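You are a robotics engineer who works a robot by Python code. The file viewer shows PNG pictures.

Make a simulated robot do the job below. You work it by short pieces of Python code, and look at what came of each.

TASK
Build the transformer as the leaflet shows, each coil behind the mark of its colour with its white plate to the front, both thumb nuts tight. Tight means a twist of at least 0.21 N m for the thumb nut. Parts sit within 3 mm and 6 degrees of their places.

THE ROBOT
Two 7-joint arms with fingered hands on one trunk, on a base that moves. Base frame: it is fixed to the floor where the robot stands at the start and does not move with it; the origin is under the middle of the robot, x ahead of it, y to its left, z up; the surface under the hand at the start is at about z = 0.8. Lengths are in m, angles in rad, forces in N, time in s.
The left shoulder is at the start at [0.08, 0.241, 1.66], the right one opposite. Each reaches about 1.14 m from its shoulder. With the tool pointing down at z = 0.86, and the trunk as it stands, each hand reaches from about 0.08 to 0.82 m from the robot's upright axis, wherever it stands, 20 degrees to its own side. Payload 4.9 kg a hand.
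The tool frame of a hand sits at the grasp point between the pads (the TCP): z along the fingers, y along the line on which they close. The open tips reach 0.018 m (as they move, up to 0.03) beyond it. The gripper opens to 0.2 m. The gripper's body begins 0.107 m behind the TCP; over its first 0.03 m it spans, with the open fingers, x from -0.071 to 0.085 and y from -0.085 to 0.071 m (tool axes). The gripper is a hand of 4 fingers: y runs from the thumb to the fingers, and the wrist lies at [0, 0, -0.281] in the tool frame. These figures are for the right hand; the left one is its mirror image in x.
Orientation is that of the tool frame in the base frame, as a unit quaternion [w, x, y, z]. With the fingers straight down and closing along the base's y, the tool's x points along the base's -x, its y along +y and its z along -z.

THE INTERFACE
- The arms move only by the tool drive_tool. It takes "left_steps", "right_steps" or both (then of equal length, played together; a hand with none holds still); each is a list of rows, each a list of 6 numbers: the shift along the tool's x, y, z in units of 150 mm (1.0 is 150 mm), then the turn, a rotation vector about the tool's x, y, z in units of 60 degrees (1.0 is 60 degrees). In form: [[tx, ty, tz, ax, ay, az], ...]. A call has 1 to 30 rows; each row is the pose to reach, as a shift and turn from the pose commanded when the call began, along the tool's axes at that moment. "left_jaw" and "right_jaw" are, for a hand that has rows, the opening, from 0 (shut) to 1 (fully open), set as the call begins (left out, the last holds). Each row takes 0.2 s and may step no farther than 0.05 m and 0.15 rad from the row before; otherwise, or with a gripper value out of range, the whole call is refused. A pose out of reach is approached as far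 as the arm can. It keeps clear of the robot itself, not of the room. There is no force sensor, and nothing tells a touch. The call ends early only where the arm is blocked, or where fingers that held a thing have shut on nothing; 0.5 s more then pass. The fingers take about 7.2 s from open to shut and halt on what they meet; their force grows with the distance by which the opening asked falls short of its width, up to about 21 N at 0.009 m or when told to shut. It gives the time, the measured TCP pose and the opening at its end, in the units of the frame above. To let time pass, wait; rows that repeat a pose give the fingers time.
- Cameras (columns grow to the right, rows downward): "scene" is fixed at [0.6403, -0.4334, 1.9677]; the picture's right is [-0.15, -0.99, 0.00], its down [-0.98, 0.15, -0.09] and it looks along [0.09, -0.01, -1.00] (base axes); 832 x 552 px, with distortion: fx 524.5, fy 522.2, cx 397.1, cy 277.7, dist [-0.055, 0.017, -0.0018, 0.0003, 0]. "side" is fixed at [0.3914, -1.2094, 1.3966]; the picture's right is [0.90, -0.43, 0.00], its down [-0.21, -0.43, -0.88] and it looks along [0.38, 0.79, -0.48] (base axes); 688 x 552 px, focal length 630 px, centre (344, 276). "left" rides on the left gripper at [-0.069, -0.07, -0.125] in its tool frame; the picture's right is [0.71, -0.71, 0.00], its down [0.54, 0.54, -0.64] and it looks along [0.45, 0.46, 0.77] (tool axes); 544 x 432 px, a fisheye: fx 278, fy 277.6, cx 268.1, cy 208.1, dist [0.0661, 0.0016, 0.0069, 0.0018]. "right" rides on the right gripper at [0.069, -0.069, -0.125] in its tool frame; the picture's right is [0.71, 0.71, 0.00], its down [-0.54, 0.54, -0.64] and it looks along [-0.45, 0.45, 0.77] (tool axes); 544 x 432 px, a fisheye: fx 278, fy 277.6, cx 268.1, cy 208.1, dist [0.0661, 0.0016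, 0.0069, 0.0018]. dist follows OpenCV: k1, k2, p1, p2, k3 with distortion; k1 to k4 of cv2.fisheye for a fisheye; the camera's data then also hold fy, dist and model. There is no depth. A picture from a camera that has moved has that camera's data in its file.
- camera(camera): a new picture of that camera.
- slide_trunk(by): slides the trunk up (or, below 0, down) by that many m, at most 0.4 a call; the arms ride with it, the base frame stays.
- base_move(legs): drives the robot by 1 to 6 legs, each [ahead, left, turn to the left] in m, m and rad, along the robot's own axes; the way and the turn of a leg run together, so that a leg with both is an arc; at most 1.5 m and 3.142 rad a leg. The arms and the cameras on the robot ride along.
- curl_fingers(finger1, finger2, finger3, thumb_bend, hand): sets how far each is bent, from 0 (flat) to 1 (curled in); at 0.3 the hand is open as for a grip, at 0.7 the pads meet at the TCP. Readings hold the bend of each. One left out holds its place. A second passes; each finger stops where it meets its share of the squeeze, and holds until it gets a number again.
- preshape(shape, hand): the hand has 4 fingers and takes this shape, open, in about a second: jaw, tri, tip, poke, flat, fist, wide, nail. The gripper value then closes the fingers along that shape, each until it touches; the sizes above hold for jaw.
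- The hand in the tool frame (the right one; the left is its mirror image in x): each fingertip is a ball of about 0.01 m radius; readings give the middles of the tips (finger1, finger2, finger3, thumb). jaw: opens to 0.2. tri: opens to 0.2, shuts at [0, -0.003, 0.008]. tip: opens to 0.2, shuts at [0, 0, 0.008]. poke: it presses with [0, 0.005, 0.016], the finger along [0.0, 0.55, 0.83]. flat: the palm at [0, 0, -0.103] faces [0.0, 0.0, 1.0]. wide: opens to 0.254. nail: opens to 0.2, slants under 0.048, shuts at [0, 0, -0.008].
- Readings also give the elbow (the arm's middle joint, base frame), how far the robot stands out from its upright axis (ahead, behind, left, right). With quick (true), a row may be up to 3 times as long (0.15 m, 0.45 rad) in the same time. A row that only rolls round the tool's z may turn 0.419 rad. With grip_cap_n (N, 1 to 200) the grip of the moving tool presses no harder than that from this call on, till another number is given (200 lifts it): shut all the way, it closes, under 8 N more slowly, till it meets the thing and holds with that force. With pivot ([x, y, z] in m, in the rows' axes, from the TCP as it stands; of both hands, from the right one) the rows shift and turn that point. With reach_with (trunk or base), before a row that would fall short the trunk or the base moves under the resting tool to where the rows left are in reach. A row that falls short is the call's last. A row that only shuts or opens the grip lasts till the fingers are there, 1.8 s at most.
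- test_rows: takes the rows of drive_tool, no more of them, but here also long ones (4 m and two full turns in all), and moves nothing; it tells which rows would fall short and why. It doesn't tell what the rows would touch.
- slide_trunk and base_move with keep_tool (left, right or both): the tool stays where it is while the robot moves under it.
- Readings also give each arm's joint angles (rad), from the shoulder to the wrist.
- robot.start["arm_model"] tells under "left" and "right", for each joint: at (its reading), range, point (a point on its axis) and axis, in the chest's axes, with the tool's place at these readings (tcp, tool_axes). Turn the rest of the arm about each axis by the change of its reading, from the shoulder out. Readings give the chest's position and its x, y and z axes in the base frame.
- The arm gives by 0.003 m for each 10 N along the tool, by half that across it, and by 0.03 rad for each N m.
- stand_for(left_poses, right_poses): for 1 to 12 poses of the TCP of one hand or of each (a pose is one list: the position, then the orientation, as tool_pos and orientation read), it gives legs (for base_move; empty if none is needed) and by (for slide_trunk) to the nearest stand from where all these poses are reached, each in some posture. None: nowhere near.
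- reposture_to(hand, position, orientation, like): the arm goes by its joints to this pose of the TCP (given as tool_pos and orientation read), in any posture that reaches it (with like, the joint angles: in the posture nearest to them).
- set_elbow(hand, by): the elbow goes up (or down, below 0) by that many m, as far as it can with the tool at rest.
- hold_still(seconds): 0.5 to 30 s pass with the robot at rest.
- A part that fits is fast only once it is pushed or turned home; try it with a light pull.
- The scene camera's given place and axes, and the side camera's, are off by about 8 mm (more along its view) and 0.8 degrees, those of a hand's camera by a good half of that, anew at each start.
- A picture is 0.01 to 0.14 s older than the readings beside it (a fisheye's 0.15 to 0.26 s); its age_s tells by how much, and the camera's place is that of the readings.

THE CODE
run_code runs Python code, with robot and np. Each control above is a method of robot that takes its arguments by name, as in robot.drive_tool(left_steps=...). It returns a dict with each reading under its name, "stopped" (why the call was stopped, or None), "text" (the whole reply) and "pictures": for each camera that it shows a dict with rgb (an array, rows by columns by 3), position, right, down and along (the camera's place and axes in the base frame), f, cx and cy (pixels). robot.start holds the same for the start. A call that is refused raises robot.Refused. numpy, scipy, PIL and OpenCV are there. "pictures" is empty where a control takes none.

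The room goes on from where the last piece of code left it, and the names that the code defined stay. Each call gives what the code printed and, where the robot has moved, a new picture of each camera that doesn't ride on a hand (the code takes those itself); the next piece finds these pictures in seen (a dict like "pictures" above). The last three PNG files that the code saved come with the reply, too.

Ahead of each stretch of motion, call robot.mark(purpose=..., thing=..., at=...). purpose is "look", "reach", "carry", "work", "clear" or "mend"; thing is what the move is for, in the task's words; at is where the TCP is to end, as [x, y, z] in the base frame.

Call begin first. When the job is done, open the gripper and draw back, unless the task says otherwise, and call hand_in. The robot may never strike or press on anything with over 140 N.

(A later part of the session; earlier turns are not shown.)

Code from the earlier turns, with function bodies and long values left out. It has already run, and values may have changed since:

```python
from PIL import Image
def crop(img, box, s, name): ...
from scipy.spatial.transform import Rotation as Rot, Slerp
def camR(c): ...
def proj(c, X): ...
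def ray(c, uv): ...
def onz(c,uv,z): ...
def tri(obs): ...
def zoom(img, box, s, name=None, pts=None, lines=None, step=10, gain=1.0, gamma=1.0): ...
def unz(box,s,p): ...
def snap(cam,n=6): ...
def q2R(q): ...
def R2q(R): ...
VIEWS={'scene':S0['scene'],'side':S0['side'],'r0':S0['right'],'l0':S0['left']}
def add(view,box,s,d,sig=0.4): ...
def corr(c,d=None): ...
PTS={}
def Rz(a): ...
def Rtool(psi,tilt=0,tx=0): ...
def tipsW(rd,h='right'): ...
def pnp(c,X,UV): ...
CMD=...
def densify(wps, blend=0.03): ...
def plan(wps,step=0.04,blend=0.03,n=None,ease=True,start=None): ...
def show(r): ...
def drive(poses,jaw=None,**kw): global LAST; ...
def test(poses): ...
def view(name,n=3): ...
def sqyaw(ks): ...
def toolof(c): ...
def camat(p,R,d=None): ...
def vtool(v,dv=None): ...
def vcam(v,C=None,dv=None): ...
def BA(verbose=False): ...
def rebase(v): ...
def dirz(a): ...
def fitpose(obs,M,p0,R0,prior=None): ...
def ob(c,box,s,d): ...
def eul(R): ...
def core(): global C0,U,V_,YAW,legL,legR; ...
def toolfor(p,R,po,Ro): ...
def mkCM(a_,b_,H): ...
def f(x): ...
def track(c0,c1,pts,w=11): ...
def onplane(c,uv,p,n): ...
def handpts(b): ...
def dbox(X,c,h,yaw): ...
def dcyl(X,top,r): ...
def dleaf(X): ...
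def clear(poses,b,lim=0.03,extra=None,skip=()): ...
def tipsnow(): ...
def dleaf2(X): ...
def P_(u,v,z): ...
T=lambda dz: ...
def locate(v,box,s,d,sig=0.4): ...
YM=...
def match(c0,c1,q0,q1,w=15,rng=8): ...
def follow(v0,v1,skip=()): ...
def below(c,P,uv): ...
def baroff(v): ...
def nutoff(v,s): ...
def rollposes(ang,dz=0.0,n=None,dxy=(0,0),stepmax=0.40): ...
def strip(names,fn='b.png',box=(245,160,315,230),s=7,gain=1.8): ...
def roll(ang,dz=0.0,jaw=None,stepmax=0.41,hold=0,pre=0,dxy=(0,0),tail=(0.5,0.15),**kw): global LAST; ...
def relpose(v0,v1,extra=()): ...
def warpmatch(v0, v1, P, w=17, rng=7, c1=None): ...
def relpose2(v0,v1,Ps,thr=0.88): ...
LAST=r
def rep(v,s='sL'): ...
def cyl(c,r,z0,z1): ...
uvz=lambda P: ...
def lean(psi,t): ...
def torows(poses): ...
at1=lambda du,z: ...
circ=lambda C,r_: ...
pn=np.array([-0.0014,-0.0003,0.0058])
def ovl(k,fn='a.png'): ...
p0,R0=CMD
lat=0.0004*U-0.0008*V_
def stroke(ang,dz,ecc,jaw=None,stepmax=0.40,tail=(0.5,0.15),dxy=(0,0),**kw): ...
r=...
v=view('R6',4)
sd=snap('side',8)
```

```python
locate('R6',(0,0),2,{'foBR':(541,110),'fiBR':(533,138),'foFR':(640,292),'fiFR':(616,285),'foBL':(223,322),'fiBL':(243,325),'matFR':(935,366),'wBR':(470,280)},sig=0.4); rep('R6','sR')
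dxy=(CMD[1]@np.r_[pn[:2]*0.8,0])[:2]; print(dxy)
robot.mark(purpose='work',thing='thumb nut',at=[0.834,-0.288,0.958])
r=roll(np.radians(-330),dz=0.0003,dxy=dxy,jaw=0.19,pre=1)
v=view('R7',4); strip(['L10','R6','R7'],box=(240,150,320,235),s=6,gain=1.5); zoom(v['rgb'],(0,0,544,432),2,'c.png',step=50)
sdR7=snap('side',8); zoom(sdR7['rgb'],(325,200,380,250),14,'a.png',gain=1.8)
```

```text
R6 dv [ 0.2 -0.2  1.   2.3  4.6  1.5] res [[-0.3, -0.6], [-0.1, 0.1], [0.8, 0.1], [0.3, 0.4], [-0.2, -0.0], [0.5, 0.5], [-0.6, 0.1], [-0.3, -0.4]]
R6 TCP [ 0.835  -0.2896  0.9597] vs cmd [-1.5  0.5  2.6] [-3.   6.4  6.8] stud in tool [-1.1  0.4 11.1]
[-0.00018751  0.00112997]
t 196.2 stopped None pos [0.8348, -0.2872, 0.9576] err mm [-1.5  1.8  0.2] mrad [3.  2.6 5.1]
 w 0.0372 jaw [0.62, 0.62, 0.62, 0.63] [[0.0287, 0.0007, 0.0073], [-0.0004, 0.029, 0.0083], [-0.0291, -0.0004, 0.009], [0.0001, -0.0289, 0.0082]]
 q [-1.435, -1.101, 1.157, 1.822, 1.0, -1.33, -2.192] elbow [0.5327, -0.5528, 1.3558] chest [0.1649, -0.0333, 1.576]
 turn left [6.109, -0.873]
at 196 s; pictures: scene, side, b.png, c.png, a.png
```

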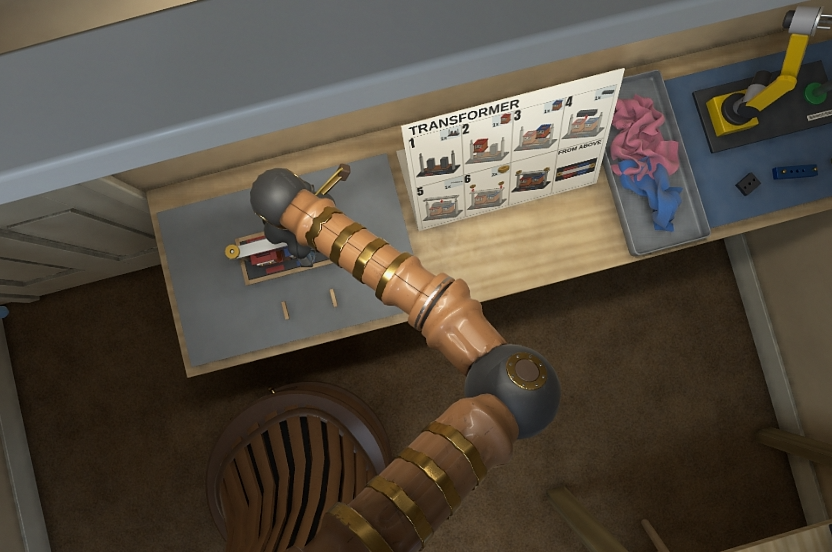

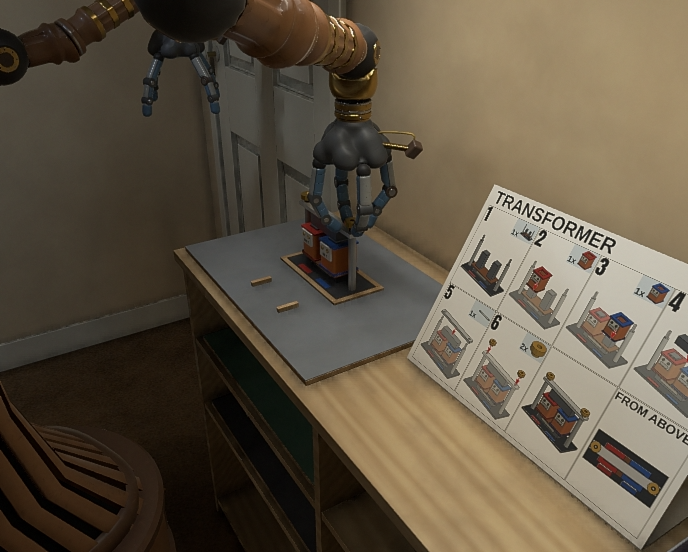

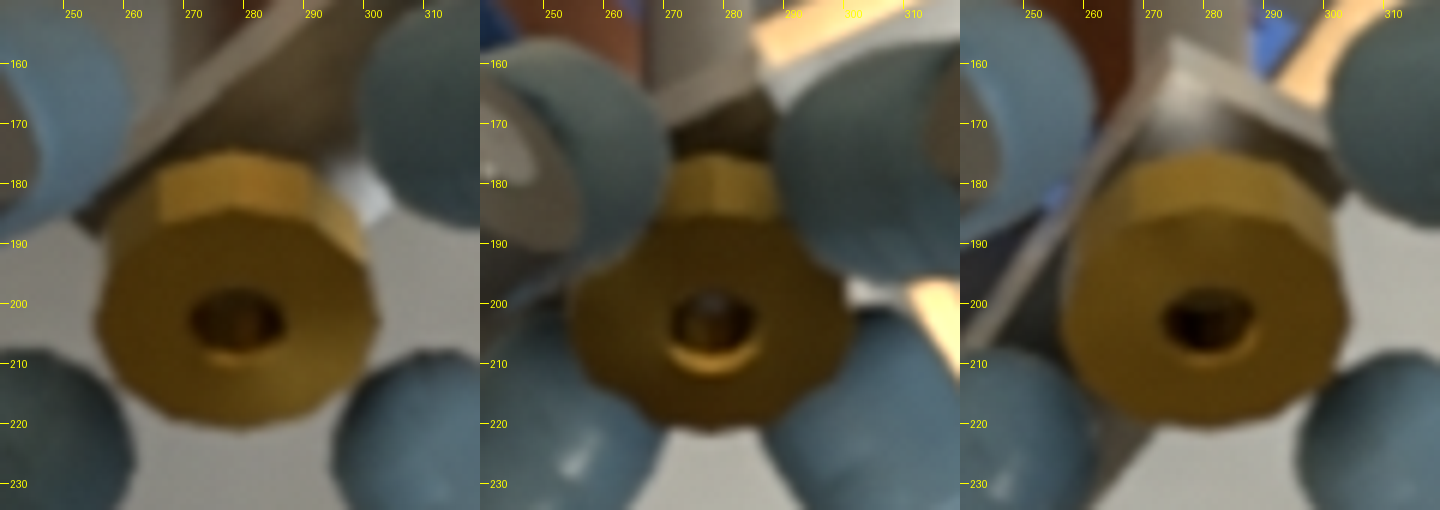

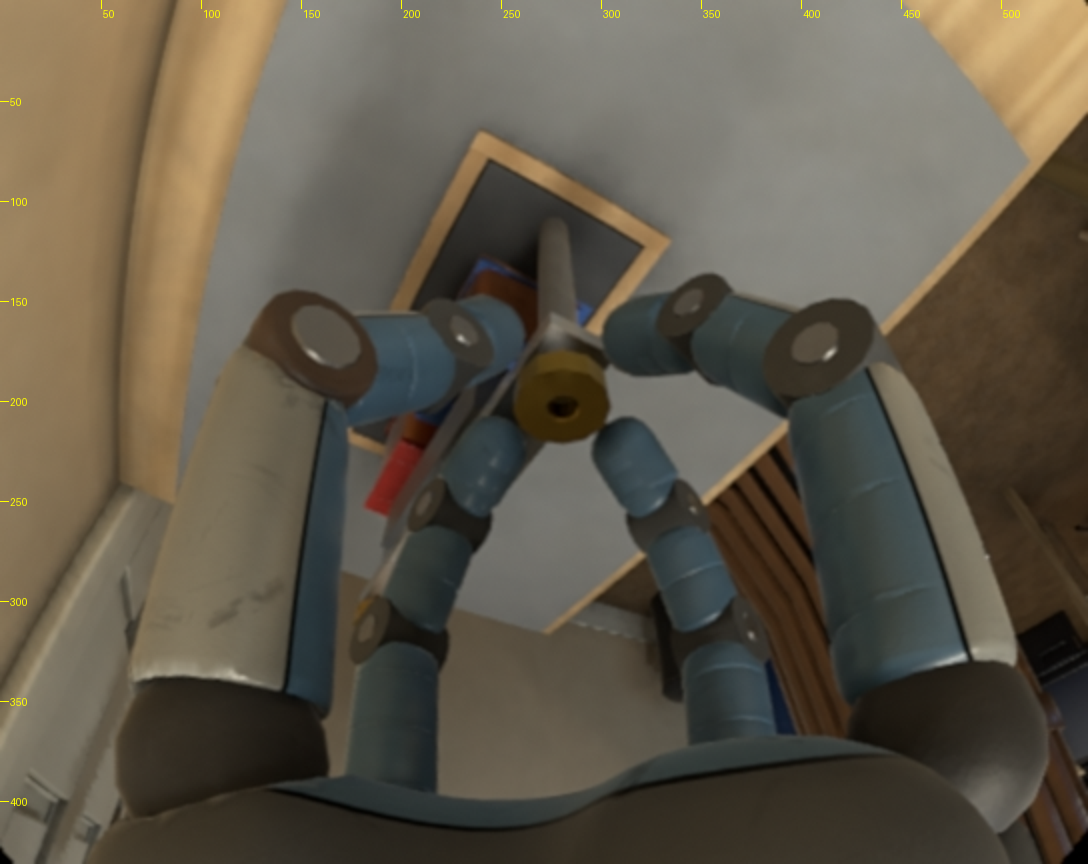

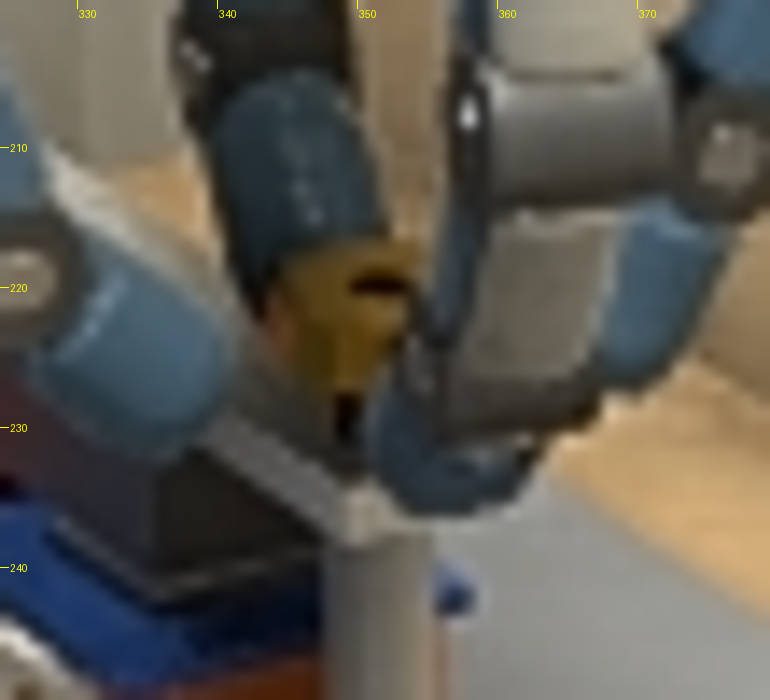

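```python
def drag(r):
    t=np.array(r['right_fingertips']); d=np.array([-t[0,1],t[1,0],t[2,1]])*1000; print(' drag mm',d.round(1)); return d
robot.mark(purpose='work',thing='thumb nut',at=[0.834,-0.288,0.957])
cx=(CMD[1]@np.array([.71,.71,0]))[:2]*0.0005
r=roll(np.radians(330),dz=-0.0011,dxy=cx,jaw=0.0,pre=1); d=drag(r)
v=view('R8',4); sdR8=snap('side',8)
if np.abs(d).max()<2.5:
    r=roll(np.radians(-330),jaw=0.18,pre=1)
    v=view('R9',4); strip(['R6','R8','R9'],box=(240,150,320,235),s=6,gain=1.5)
zoom(sdR8['rgb'],(325,200,380,250),14,'a.png',gain=1.8)
```

```text
t 201.0 stopped None pos [0.8339, -0.2864, 0.9554] err mm [-2.   2.9 -0.9] mrad [ 2.2 -3.9 -0.2]
 w 0.0216 jaw [0.65, 0.66, 0.66, 0.66] [[0.0214, -0.0001, 0.0077], [-0.0004, 0.0202, 0.0083], [-0.0212, 0.0, 0.0079], [0.0, -0.0209, 0.0082]]
 q [-1.511, -0.176, 2.101, 1.829, 0.164, -1.908, 2.747] elbow [0.4247, -0.2722, 1.1379] chest [0.1639, -0.0332, 1.574]
 turn left [0.349, -6.283]
 drag mm [ 0.1 -0.4  0. ]
t 205.7 stopped None pos [0.8345, -0.2887, 0.9562] err mm [-1.4  0.6 -0.1] mrad [4.3 1.1 3.6]
 w 0.0367 jaw [0.63, 0.63, 0.63, 0.62] [[0.0268, -0.0001, 0.0081], [-0.0003, 0.0267, 0.0082], [-0.0279, -0.0001, 0.0081], [0.0006, -0.0289, 0.008]]
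 q [-1.435, -1.11, 1.15, 1.826, 1.002, -1.319, -2.183] elbow [0.5327, -0.5524, 1.363] chest [0.166, -0.0347, 1.5743]
 turn left [6.109, -0.873]
at 206 s; pictures: scene, side, b.png, a.png
```

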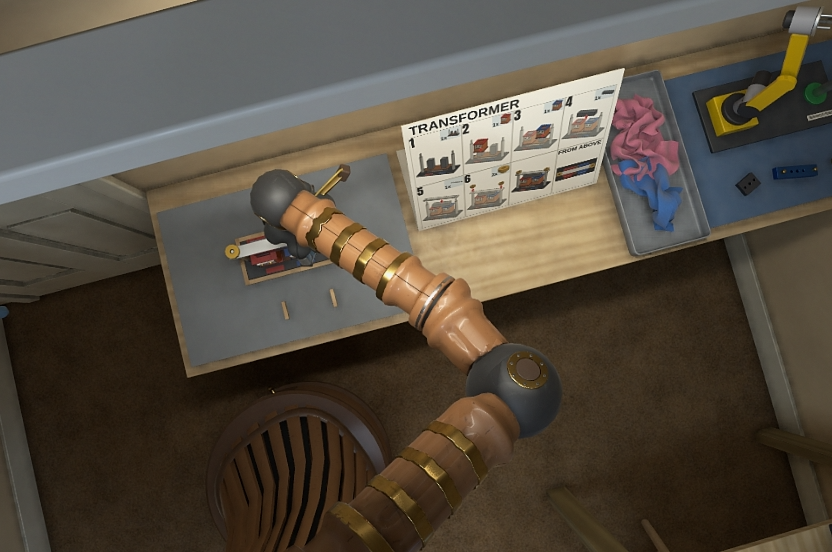

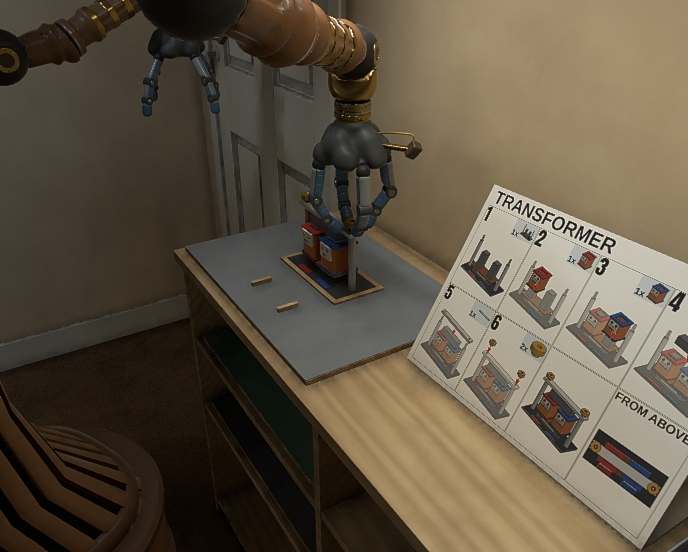

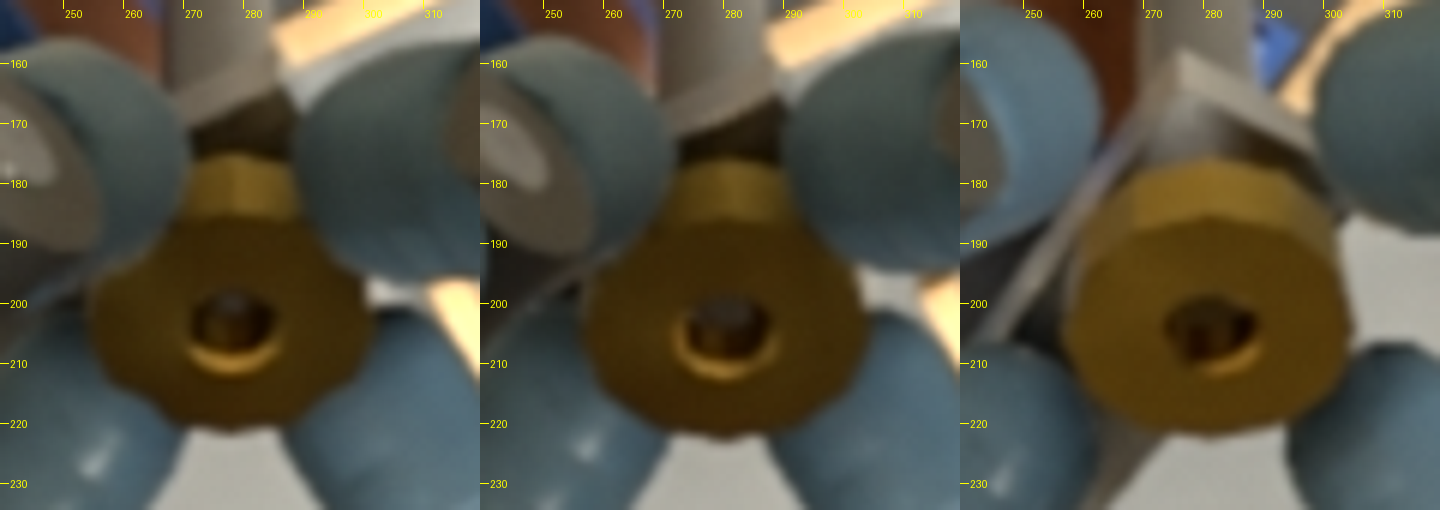

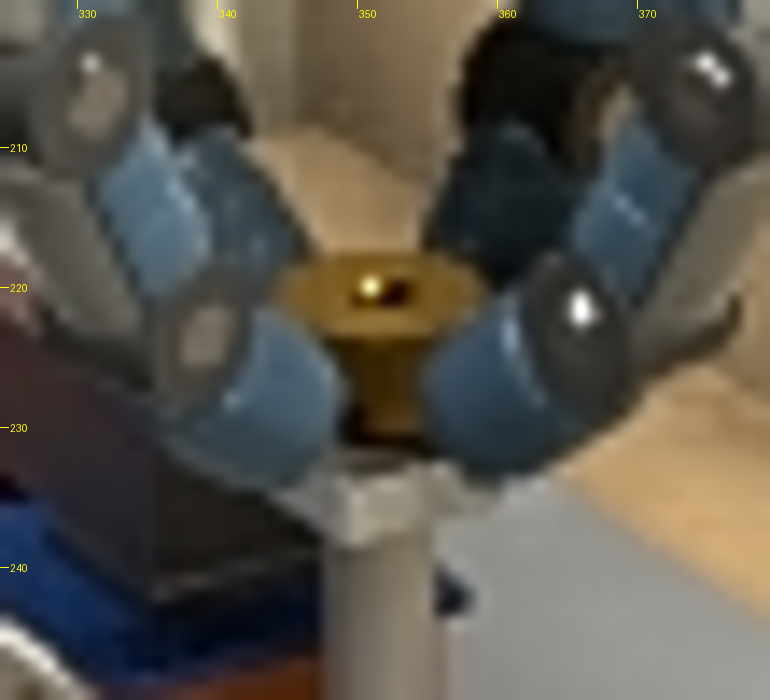

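```python
robot.mark(purpose='work',thing='thumb nut',at=[0.834,-0.288,0.956])
r=roll(np.radians(330),dz=-0.0007,jaw=0.0,pre=1); d=drag(r)
v=view('R10',4); sdR10=snap('side',8)
if np.abs(d).max()<2.5:
    r=roll(np.radians(-330),jaw=0.18,pre=1)
    v=view('R11',4); strip(['R8','R10','R11'],box=(240,150,320,235),s=6,gain=1.5)
zoom(sdR10['rgb'],(325,200,380,250),14,'a.png',gain=1.8)
```

```text
t 210.4 stopped None pos [0.8327, -0.2874, 0.9538] err mm [-3.2  1.9 -1.8] mrad [2.3 3.3 1.5]
 w 0.0233 jaw [0.66, 0.67, 0.66, 0.65] [[0.0212, -0.001, 0.0069], [-0.0009, 0.0189, 0.0076], [-0.0193, 0.0107, 0.0071], [0.0006, -0.0229, 0.0075]]
 q [-1.503, -0.185, 2.086, 1.822, 0.173, -1.908, 2.756] elbow [0.4247, -0.2775, 1.1367] chest [0.1647, -0.0338, 1.5746]
 turn left [0.349, -6.283]
 drag mm [ 1.  -0.9 10.7]
at 210 s; pictures: scene, side, a.png
```

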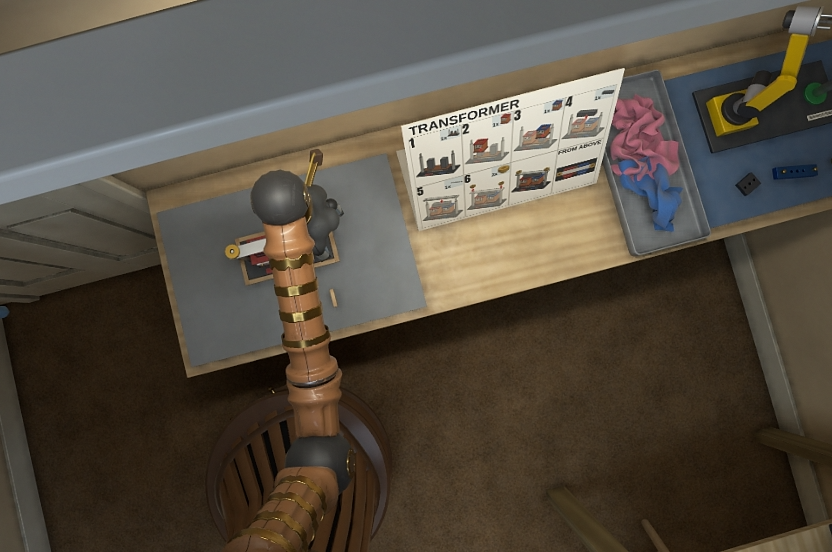

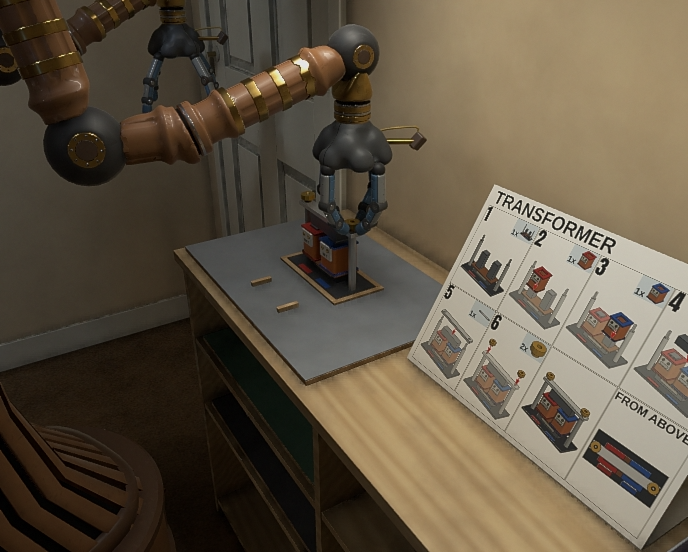

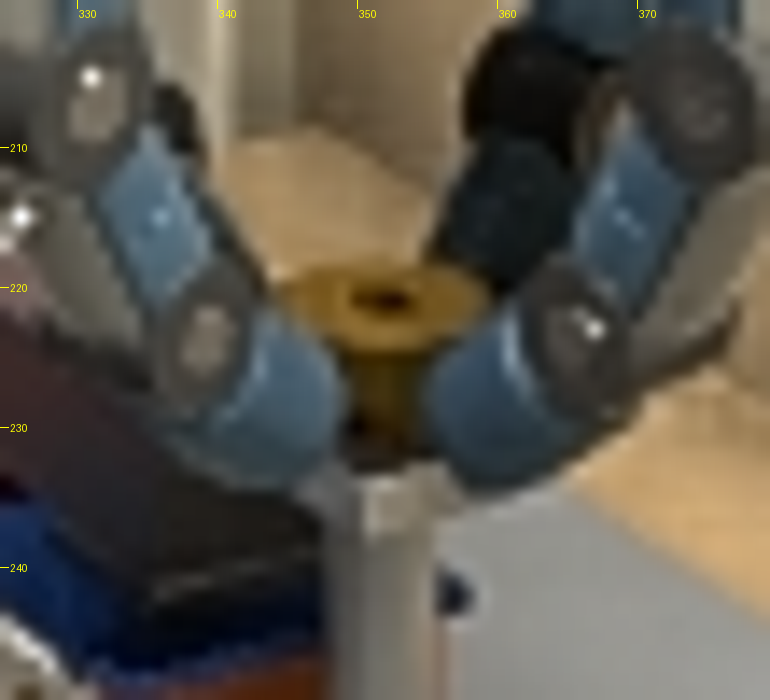

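```python
strip(['R6','R8','R10'],box=(240,150,320,245),s=6,gain=1.7); zoom(VIEWS['R10']['rgb'],(0,0,544,432),2,'c.png',step=50)
follow('R6','R8'); rep('R8','sR'); follow('R8','R10'); rep('R10','sR')
pt,Rt=vtool('R10'); print([uvz(pt+Rt@np.array(t)).round(4).tolist() for t in LAST['right_fingertips']])
```

```text
R8 dv [ 1.2  0.9  1.5 -0.  10.6  4. ] res [[-0.7, -0.7], [-0.2, -0.0], [1.6, 1.1], [0.1, 0.3], [0.0, -0.1], [0.5, 0.5], [-0.7, 0.1], [-0.5, -0.7]]
R8 TCP [ 0.8345 -0.2883  0.957 ] vs cmd [-1.4  1.   0.7] [1.2 5.5 5.2] stud in tool [0.4 0.5 8.4]
R10 dv [ 0.4 -1.2  0.9  1.5  4.2  5.2] res [[-0.8, -0.8], [-0.2, -0.1], [2.0, 1.4], [0.1, 0.0], [0.0, -0.2], [0.5, 0.5], [-1.0, -0.2], [-0.4, -0.4]]
R10 TCP [ 0.8336 -0.2894  0.9561] vs cmd [-2.3 -0.1  0.5] [2.4 4.7 7.5] stud in tool [-0.3 -0.7  7.5]
[[0.0059, -0.1022, 0.9491], [-0.0192, -0.0862, 0.9486], [-0.0162, -0.0663, 0.9491], [0.0215, -0.0765, 0.9485]]
at 210 s; pictures: b.png, c.png
```

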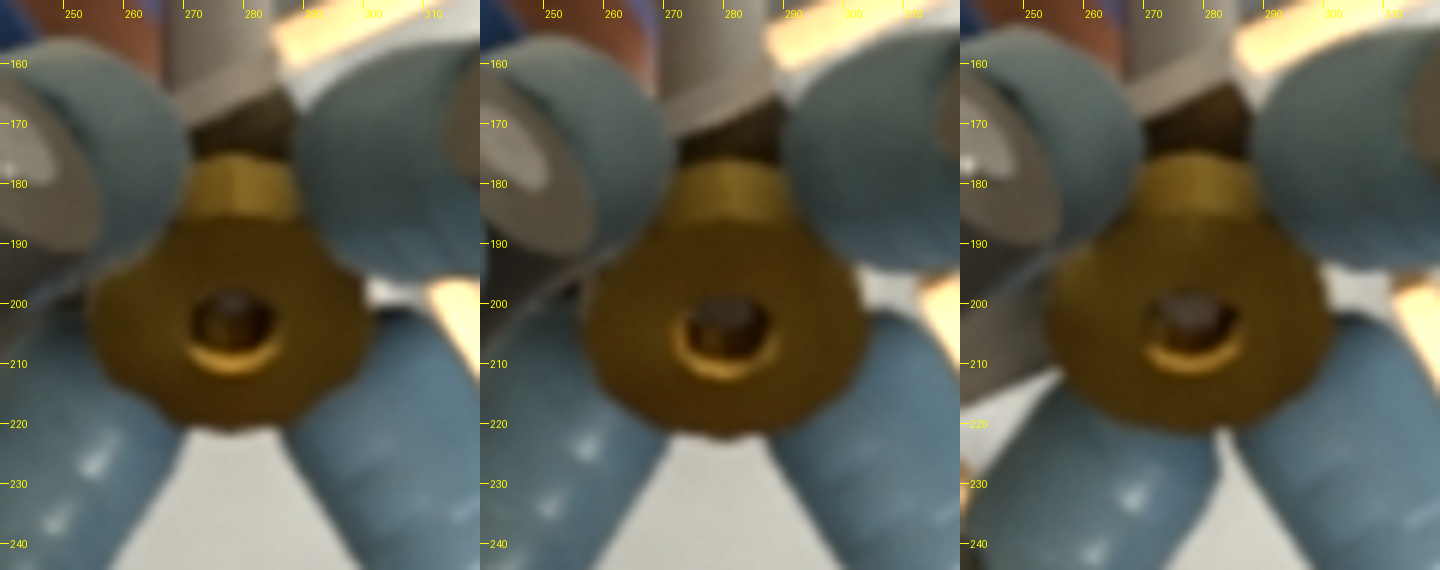

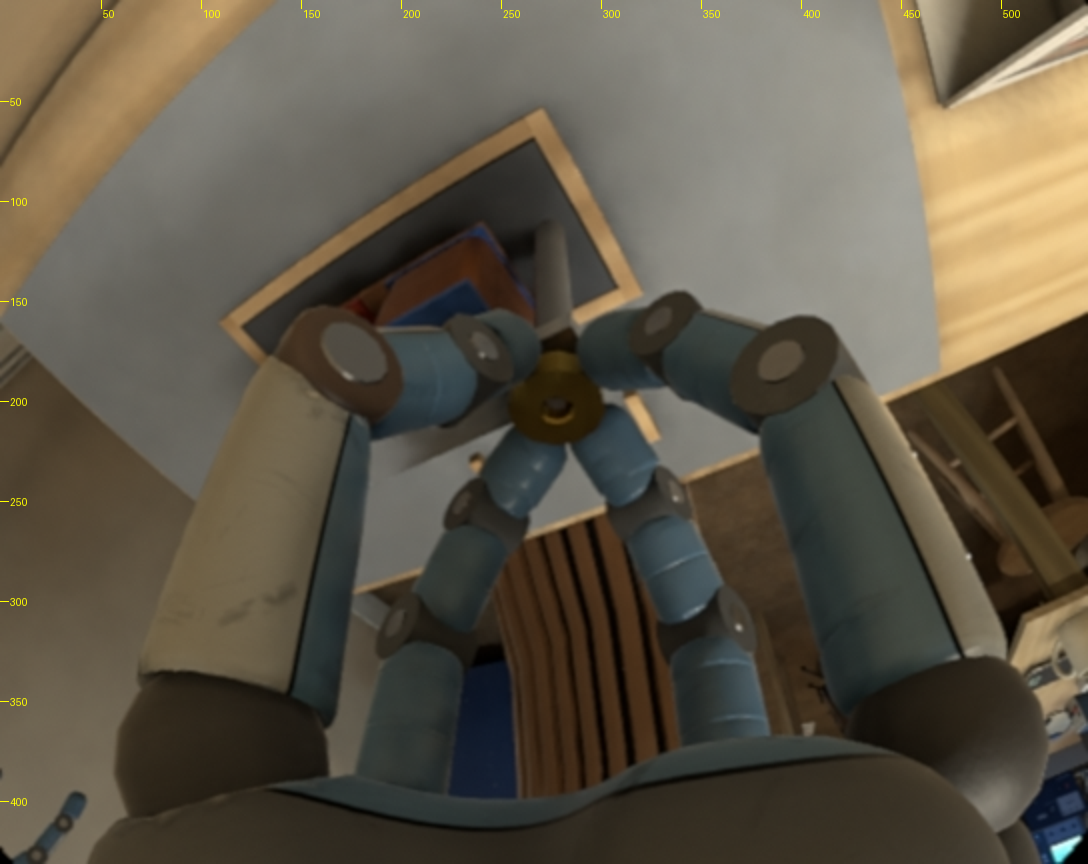

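```python
def roll2(ang,dz=0.0,zs=(0,0.1),jaw=None,stepmax=0.41,pre=0,dxy=(0,0),tail=(0.5,0.15),head=(),**kw):
    p0,R0=CMD
    n=max(1,int(np.ceil(abs(ang)/stepmax-sum(tail)-sum(head)))); w=np.r_[head,np.ones(n),tail]; ts=np.cumsum(w)/w.sum()
    ps=[(p0,R0)]*pre+[(p0+np.r_[dxy,dz]*np.clip((t-zs[0])/(zs[1]-zs[0]),0,1),R0@Rot.from_rotvec([0,0,ang*t]).as_matrix()) for t in ts]
    r=drive(ps,jaw=jaw,**kw); print(' turn left',r["right joints allow a turn about the tool's z of"]); return r
robot.mark(purpose='work',thing='thumb nut',at=[0.834,-0.288,0.9575])
try:
    r=roll2(np.radians(-330),dz=0.002,zs=(0,0.16),jaw=0.18,pre=1,head=(0.35,0.7))
except robot.Refused as e: print(e); raise
v=view('R11',4); drag(r); strip(['R7','R9','R11'],box=(240,150,320,235),s=6,gain=1.5)
```

```text
t 215.4 stopped None pos [0.8343, -0.2876, 0.9568] err mm [-1.6  1.7 -0.8] mrad [0.2 2.8 0.8]
 w 0.0368 jaw [0.63, 0.63, 0.63, 0.63] [[0.028, 0.0002, 0.0078], [-0.0005, 0.0283, 0.008], [-0.0284, 0.0004, 0.009], [-0.0001, -0.0284, 0.0081]]
 q [-1.433, -1.107, 1.155, 1.829, 0.998, -1.332, -2.183] elbow [0.5322, -0.5538, 1.3612] chest [0.1657, -0.0348, 1.5742]
 turn left [6.109, -0.873]
 drag mm [-0.2 -0.5  0.4]
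at 215 s; pictures: scene, side, b.png
```

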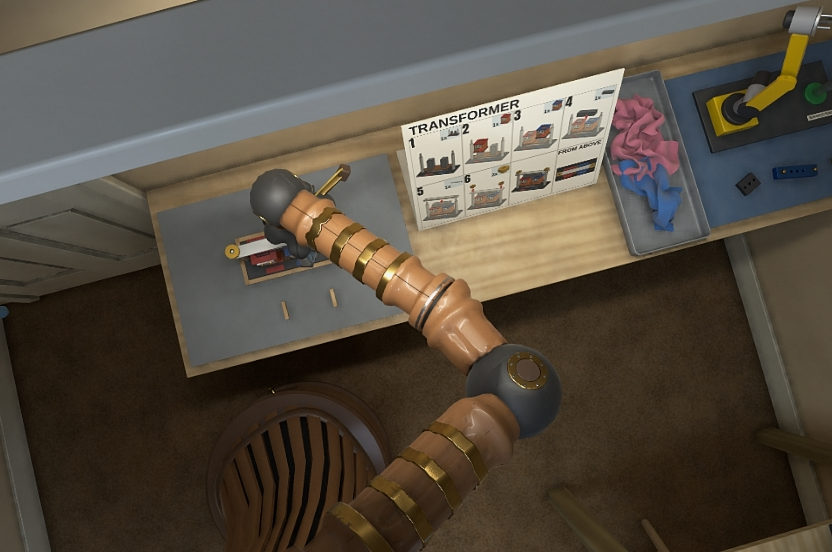

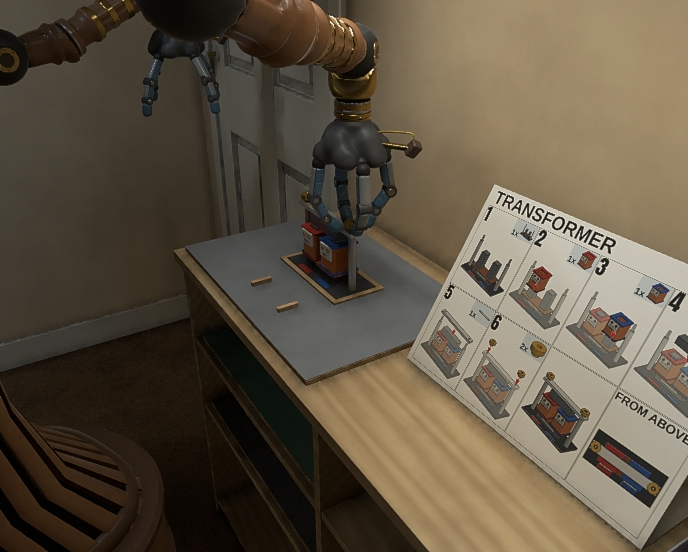

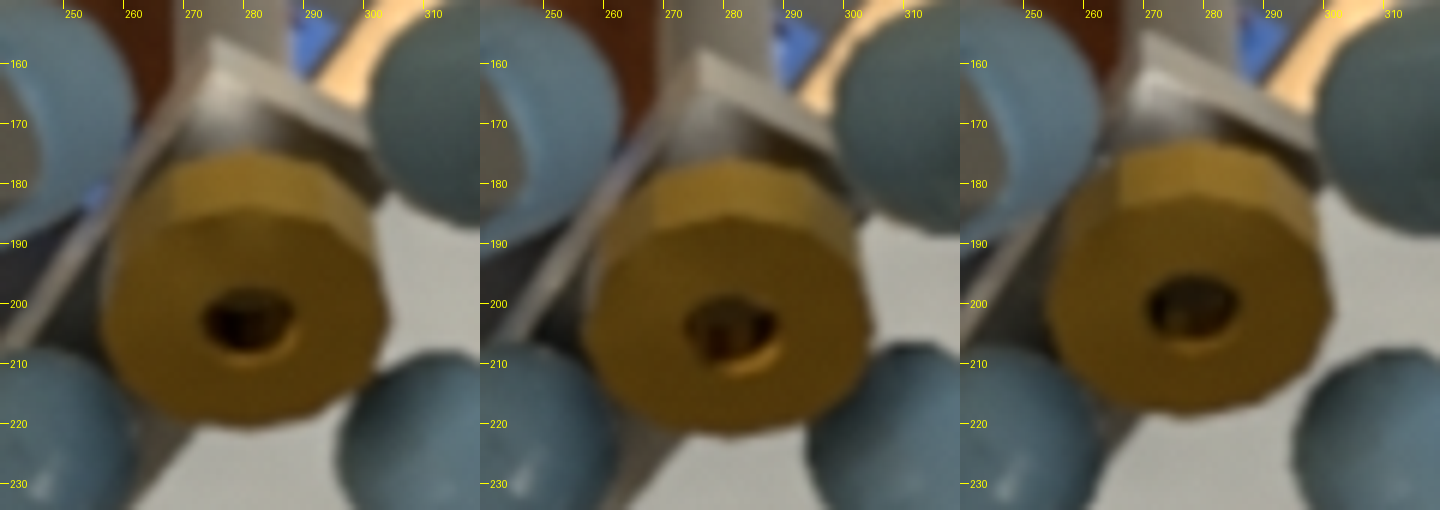

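```python
sdR11=snap('side',16)
def strip2(imgs,fn,box,s,gain=1.8,gamma=1.0):
    ims=[zoom(i['rgb'],box,s,gain=gain,gamma=gamma) for i in imgs]
    W=Image.new('RGB',(ims[0].width*len(ims),ims[0].height)); [W.paste(im,(im.width*i,0)) for i,im in enumerate(ims)]; W.save(fn)
strip2([sdR7,sdR11],'a.png',(300,205,362,255),13,gain=2.2,gamma=0.8)
strip2([VIEWS['R7'],VIEWS['R11']],'b.png',(170,170,270,320),7,gain=1.6)
for nm,q in [('yoke corner',(335.5,240)),('yoke left',(311,222)),('blue corner',(333,248)),('red corner',(301,224)),('post',(351,248))]:
    print(nm,[(match(sdR7,s_,np.array(q),np.array(q),w=9,rng=3)[0]-q).round(2).tolist() for s_ in (sdR8,sdR10,sdR11)])
print(YM)
```

```text
yoke corner [[-0.5, 0.17], [-3.0, 0.83], [0.17, 0.0]]
yoke left [[0.0, 0.0], [0.0, 0.0], [0.0, -0.17]]
blue corner [[0.0, 0.0], [0.17, 0.17], [0.17, 0.0]]
red corner [[0.0, 0.0], [0.17, 0.0], [0.17, 0.0]]
post [[-0.5, -0.67], [0.0, -0.33], [0.0, -0.17]]
{'E': [-0.0485, -0.0135, 0], 'S': [-0.0485, 0.0135, 0], 'W': [0.0485, 0.0135, 0], 'N': [0.0485, -0.0135, 0], 'bE': [-0.0485, -0.0135, -0.0238], 'bS': [-0.0485, 0.0135, -0.0238], 'bW': [0.0485, 0.0135, -0.0238], 'bN': [0.0485, -0.0135, -0.0238]}
at 215 s; pictures: a.png, b.png
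```

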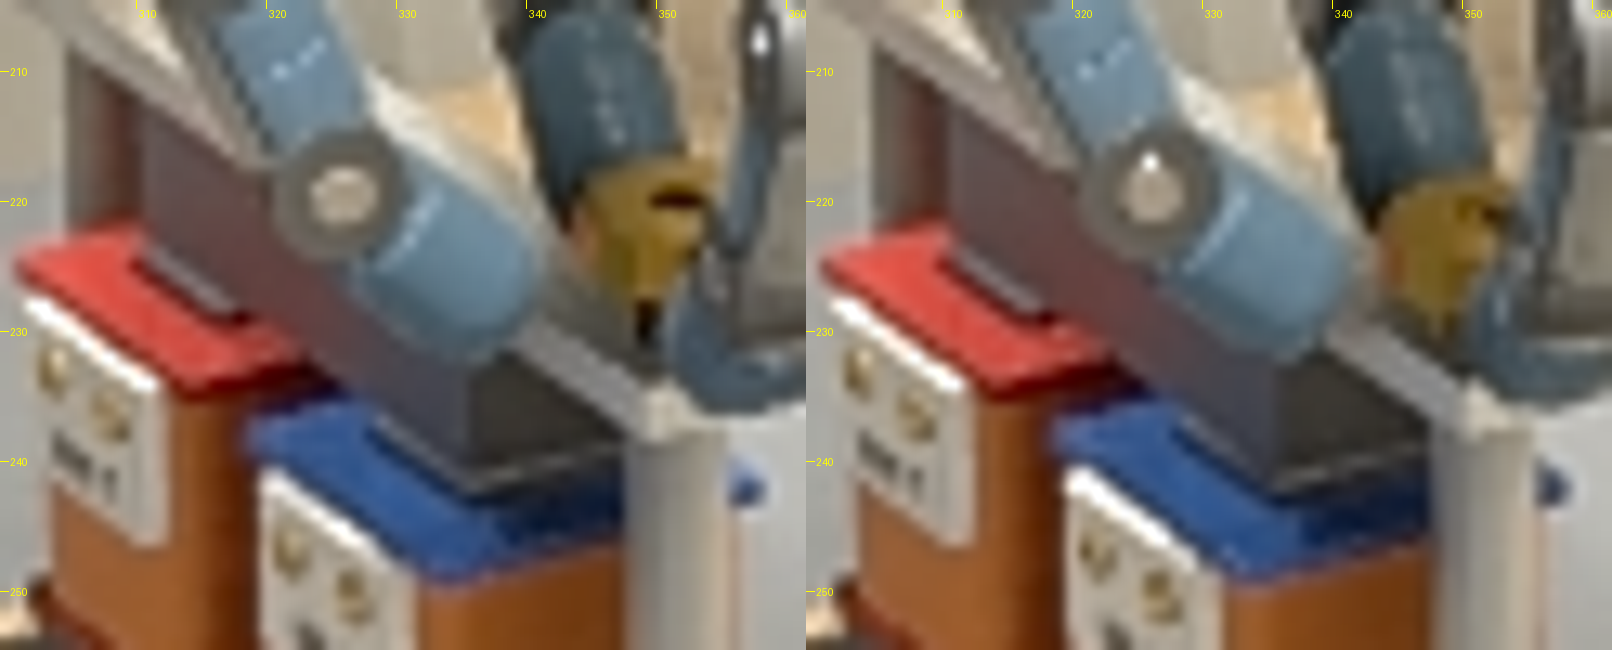

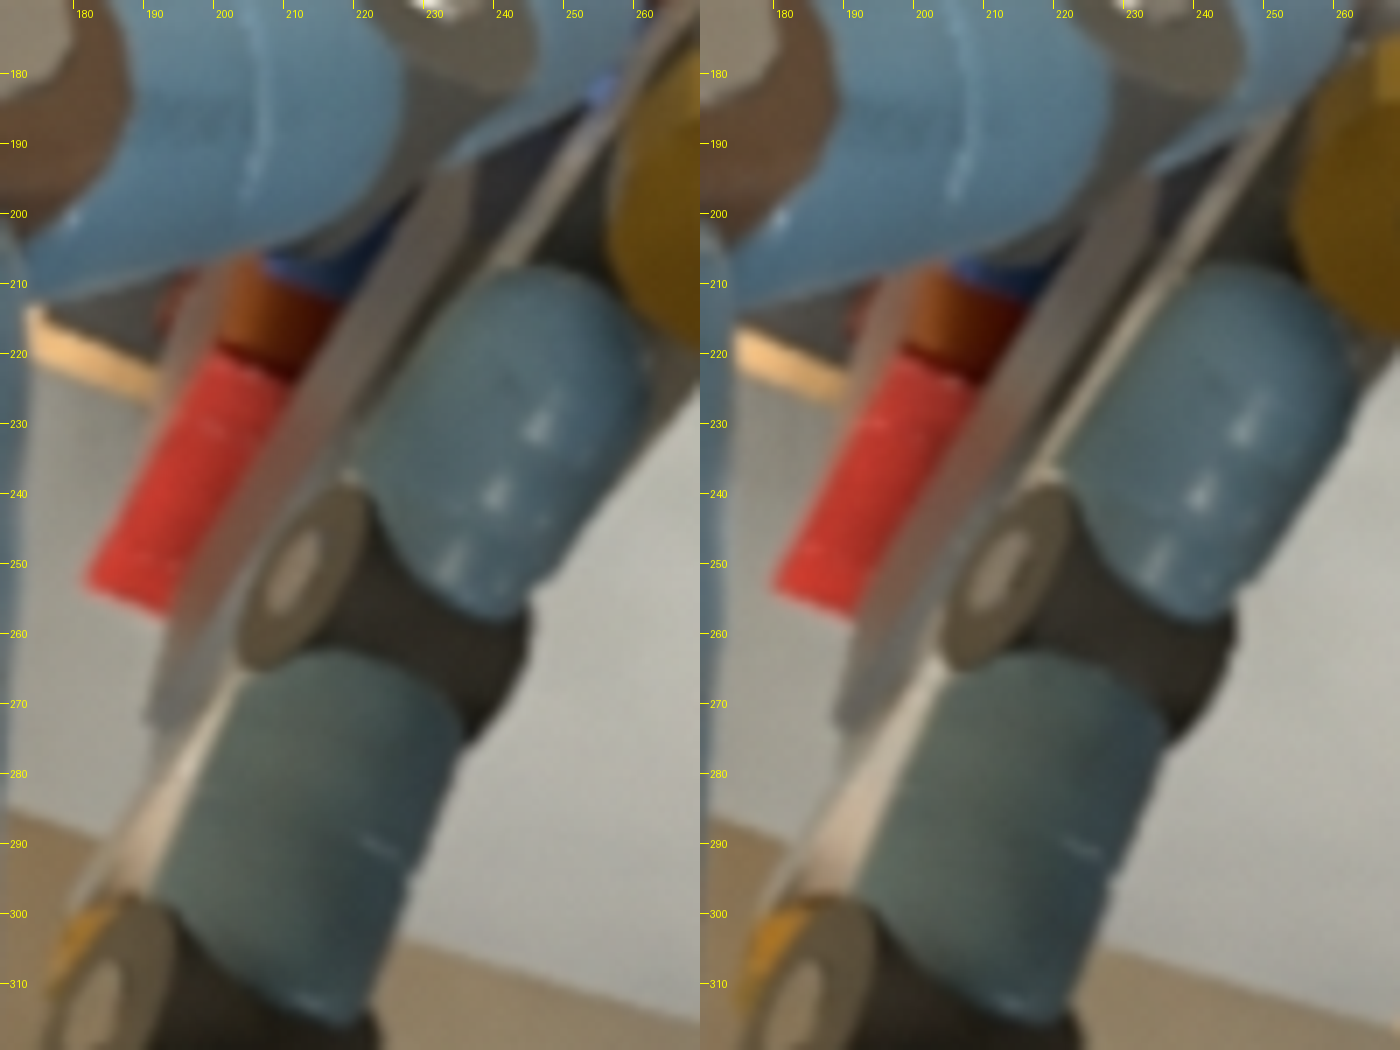

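```python
robot.mark(purpose='work',thing='thumb nut',at=[0.834,-0.288,0.957])
p0,R0=CMD
ang=np.radians(330); w=np.r_[np.ones(14),0.5,0.15]; ts=np.cumsum(w)/w.sum()
dn=np.array([0,0,-0.0007])
ps=[(p0+dn,R0)]*4+[(p0+dn,R0@Rot.from_rotvec([0,0,ang*t]).as_matrix()) for t in ts]
r=drive(ps,jaw=0.0); d=drag(r)
v=view('R12',4); sdR12=snap('side',8)
if np.abs(d).max()<2.5:
    r=roll(np.radians(-300),jaw=0.18,pre=1)
    v=view('R13',4); strip(['R10','R12','R13'],box=(240,150,320,235),s=6,gain=1.7)
else: strip(['R10','R12'],box=(240,150,320,235),s=6,gain=1.7)
zoom(sdR12['rgb'],(325,200,380,250),14,'a.png',gain=1.8)
```

```text
t 220.9 stopped None pos [0.8327, -0.2887, 0.9549] err mm [-3.2  0.6 -2. ] mrad [ 2.2 -3.9 -1.3]
 w 0.0258 jaw [0.66, 0.66, 0.66, 0.64] [[0.021, 0.0011, 0.0079], [-0.0009, 0.0198, 0.0077], [-0.0195, 0.0001, 0.0074], [0.0005, -0.0221, 0.007]]
 q [-1.527, -0.175, 2.119, 1.827, 0.162, -1.909, 2.745] elbow [0.4233, -0.2742, 1.1394] chest [0.1648, -0.0333, 1.5744]
 drag mm [-1.1 -0.9  0.1]
t 225.2 stopped None pos [0.834, -0.2883, 0.9561] err mm [-1.9  1.  -0.8] mrad [2.7 3.5 3.1]
 w 0.0369 jaw [0.63, 0.63, 0.63, 0.63] [[0.0273, -0.0008, 0.0082], [0.0004, 0.0266, 0.0081], [-0.0279, -0.0003, 0.0073], [-0.0001, -0.0281, 0.0071]]
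 q [-1.401, -1.042, 1.199, 1.826, 0.956, -1.389, -1.705] elbow [0.5154, -0.5437, 1.3347] chest [0.1648, -0.0343, 1.5751]
 turn left [5.585, -1.396]
at 225 s; pictures: scene, side, b.png, a.png
```

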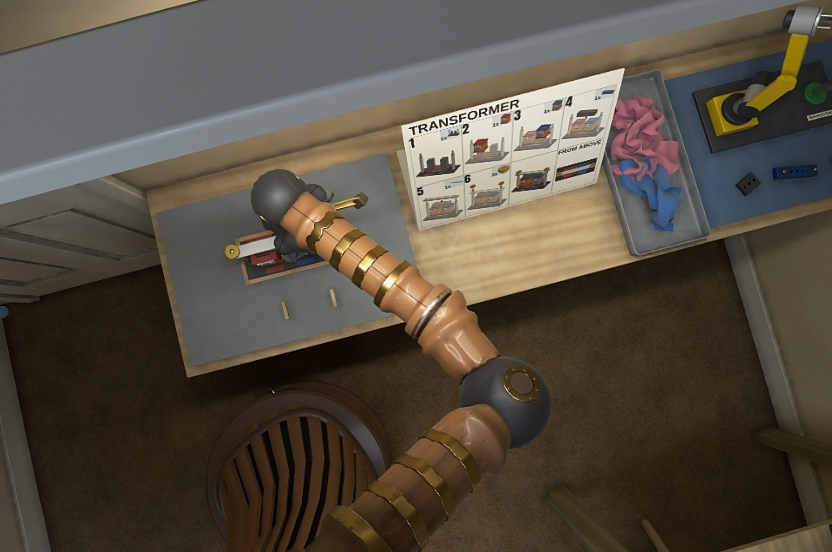

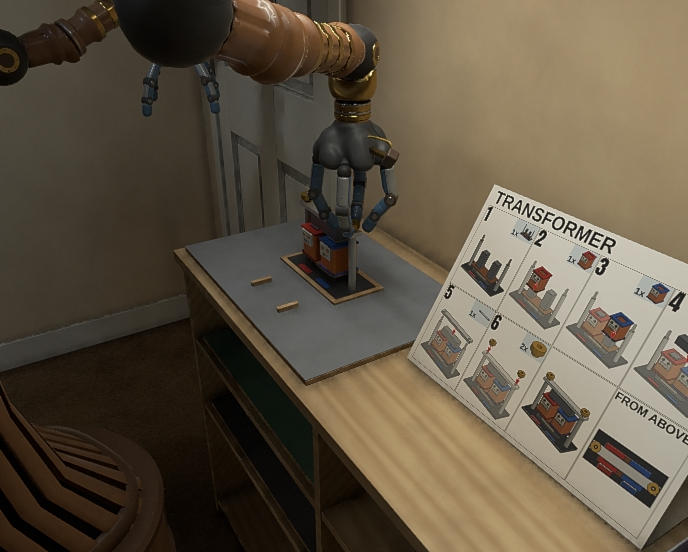

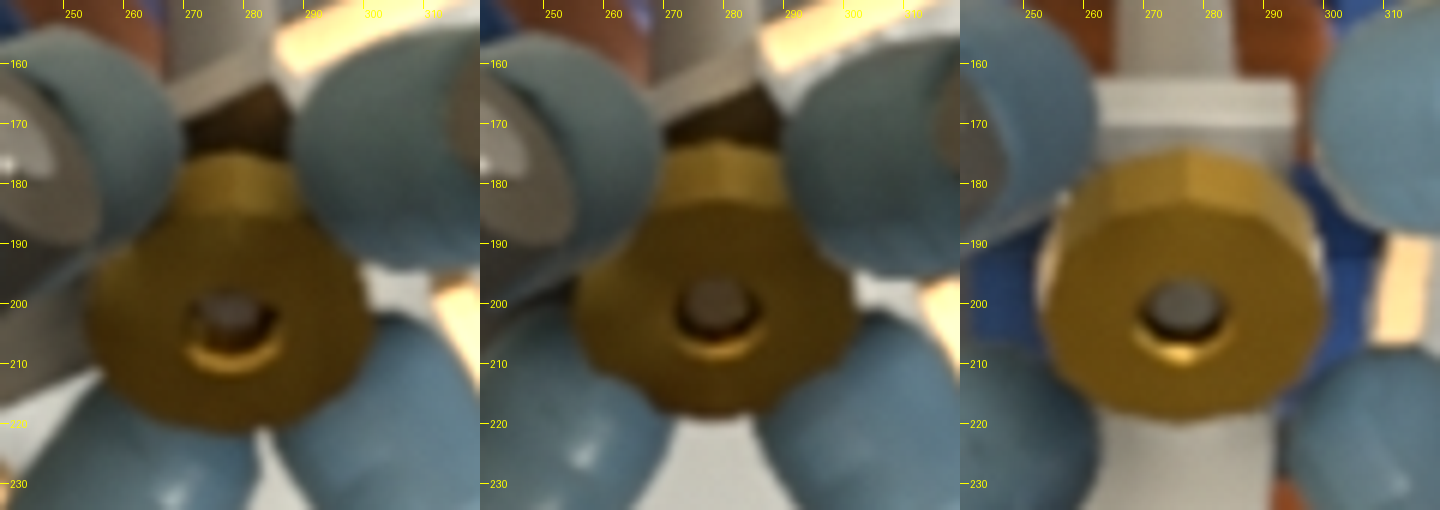

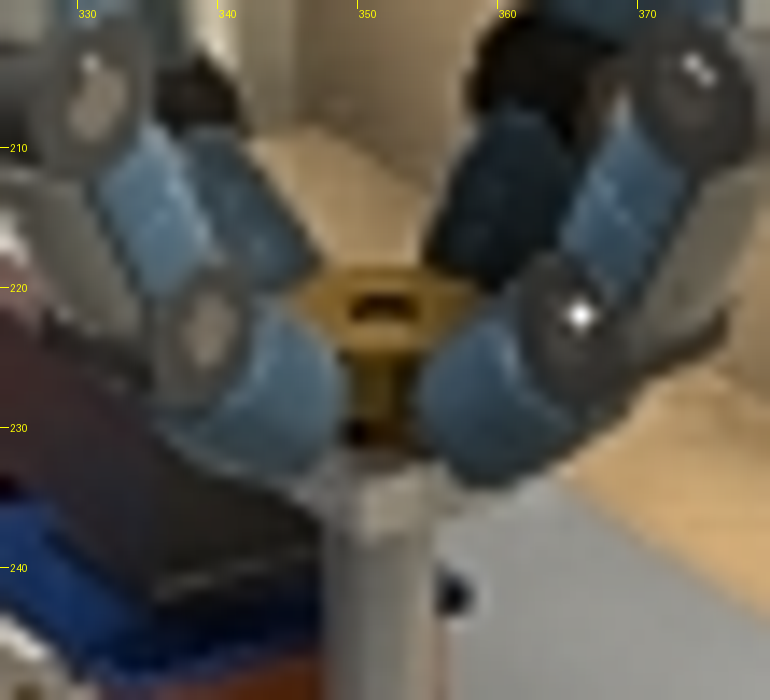

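```python
robot.mark(purpose='work',thing='thumb nut',at=[0.834,-0.288,0.9565])
p0,R0=CMD
ang=np.radians(165); w=np.r_[np.ones(7),0.5,0.15]; ts=np.cumsum(w)/w.sum()
dn=np.array([0,0,-0.0003])+0.0008*U
ps=[(p0+dn,R0)]*4+[(p0+dn,R0@Rot.from_rotvec([0,0,ang*t]).as_matrix()) for t in ts]
r=drive(ps,jaw=0.0,grip_cap_n=200); d=drag(r)
v=view('R14',4); strip(['L22','R14'],box=(240,150,320,235),s=8,gain=1.1)
keysR=['foFR','fiFR','foBR','fiBR','foFL','fiFL','foBL','fiBL','wBR','wFR','wFL','wBL','qBR','qFR','qFL','qBL','sR','sL','matFR','matBR','matFL','mr','mb']
zoom(v['rgb'],(0,0,544,432),2,'c.png',step=50,pts=proj(vcam('R14'),np.array([PTS[k] for k in keysR])))
print({k:(proj(vcam('R14'),PTS[k])[0]*2).round().tolist() for k in keysR})
```

```text
t 229.1 stopped None pos [0.8343, -0.2886, 0.956] err mm [-2.4  0.6 -0.6] mrad [ 7.7 -4.5  4. ]
 w 0.0231 jaw [0.66, 0.66, 0.66, 0.65] [[0.0201, -0.0002, 0.007], [0.001, 0.0202, 0.0079], [-0.02, 0.0008, 0.007], [0.0, -0.0196, 0.0081]]
 q [-1.285, -0.344, 1.731, 1.827, 0.36, -1.857, 0.581] elbow [0.4255, -0.3442, 1.1533] chest [0.1648, -0.0341, 1.5755]
 drag mm [0.2 1.  0.8]
{'foFR': [433.0, 256.0], 'fiFR': [456.0, 242.0], 'foBR': [635.0, 304.0], 'fiBR': [624.0, 283.0], 'foFL': [547.0, -215.0], 'fiFL': [566.0, -186.0], 'foBL': [801.0, -121.0], 'fiBL': [772.0, -109.0], 'wBR': [643.0, 285.0], 'wFR': [495.0, 248.0], 'wFL': [534.0, 93.0], 'wBL': [700.0, 141.0], 'qBR': [718.0, 93.0], 'qFR': [551.0, 38.0], 'qFL': [604.0, -141.0], 'qBL': [784.0, -73.0], 'sR': [560.0, 398.0], 'sL': [794.0, -241.0], 'matFR': [201.0, 425.0], 'matBR': [683.0, 519.0], 'matFL': [280.0, -652.0], 'mr': [545.0, -33.0], 'mb': [503.0, 123.0]}
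at 229 s; pictures: scene, side, b.png, c.png
```

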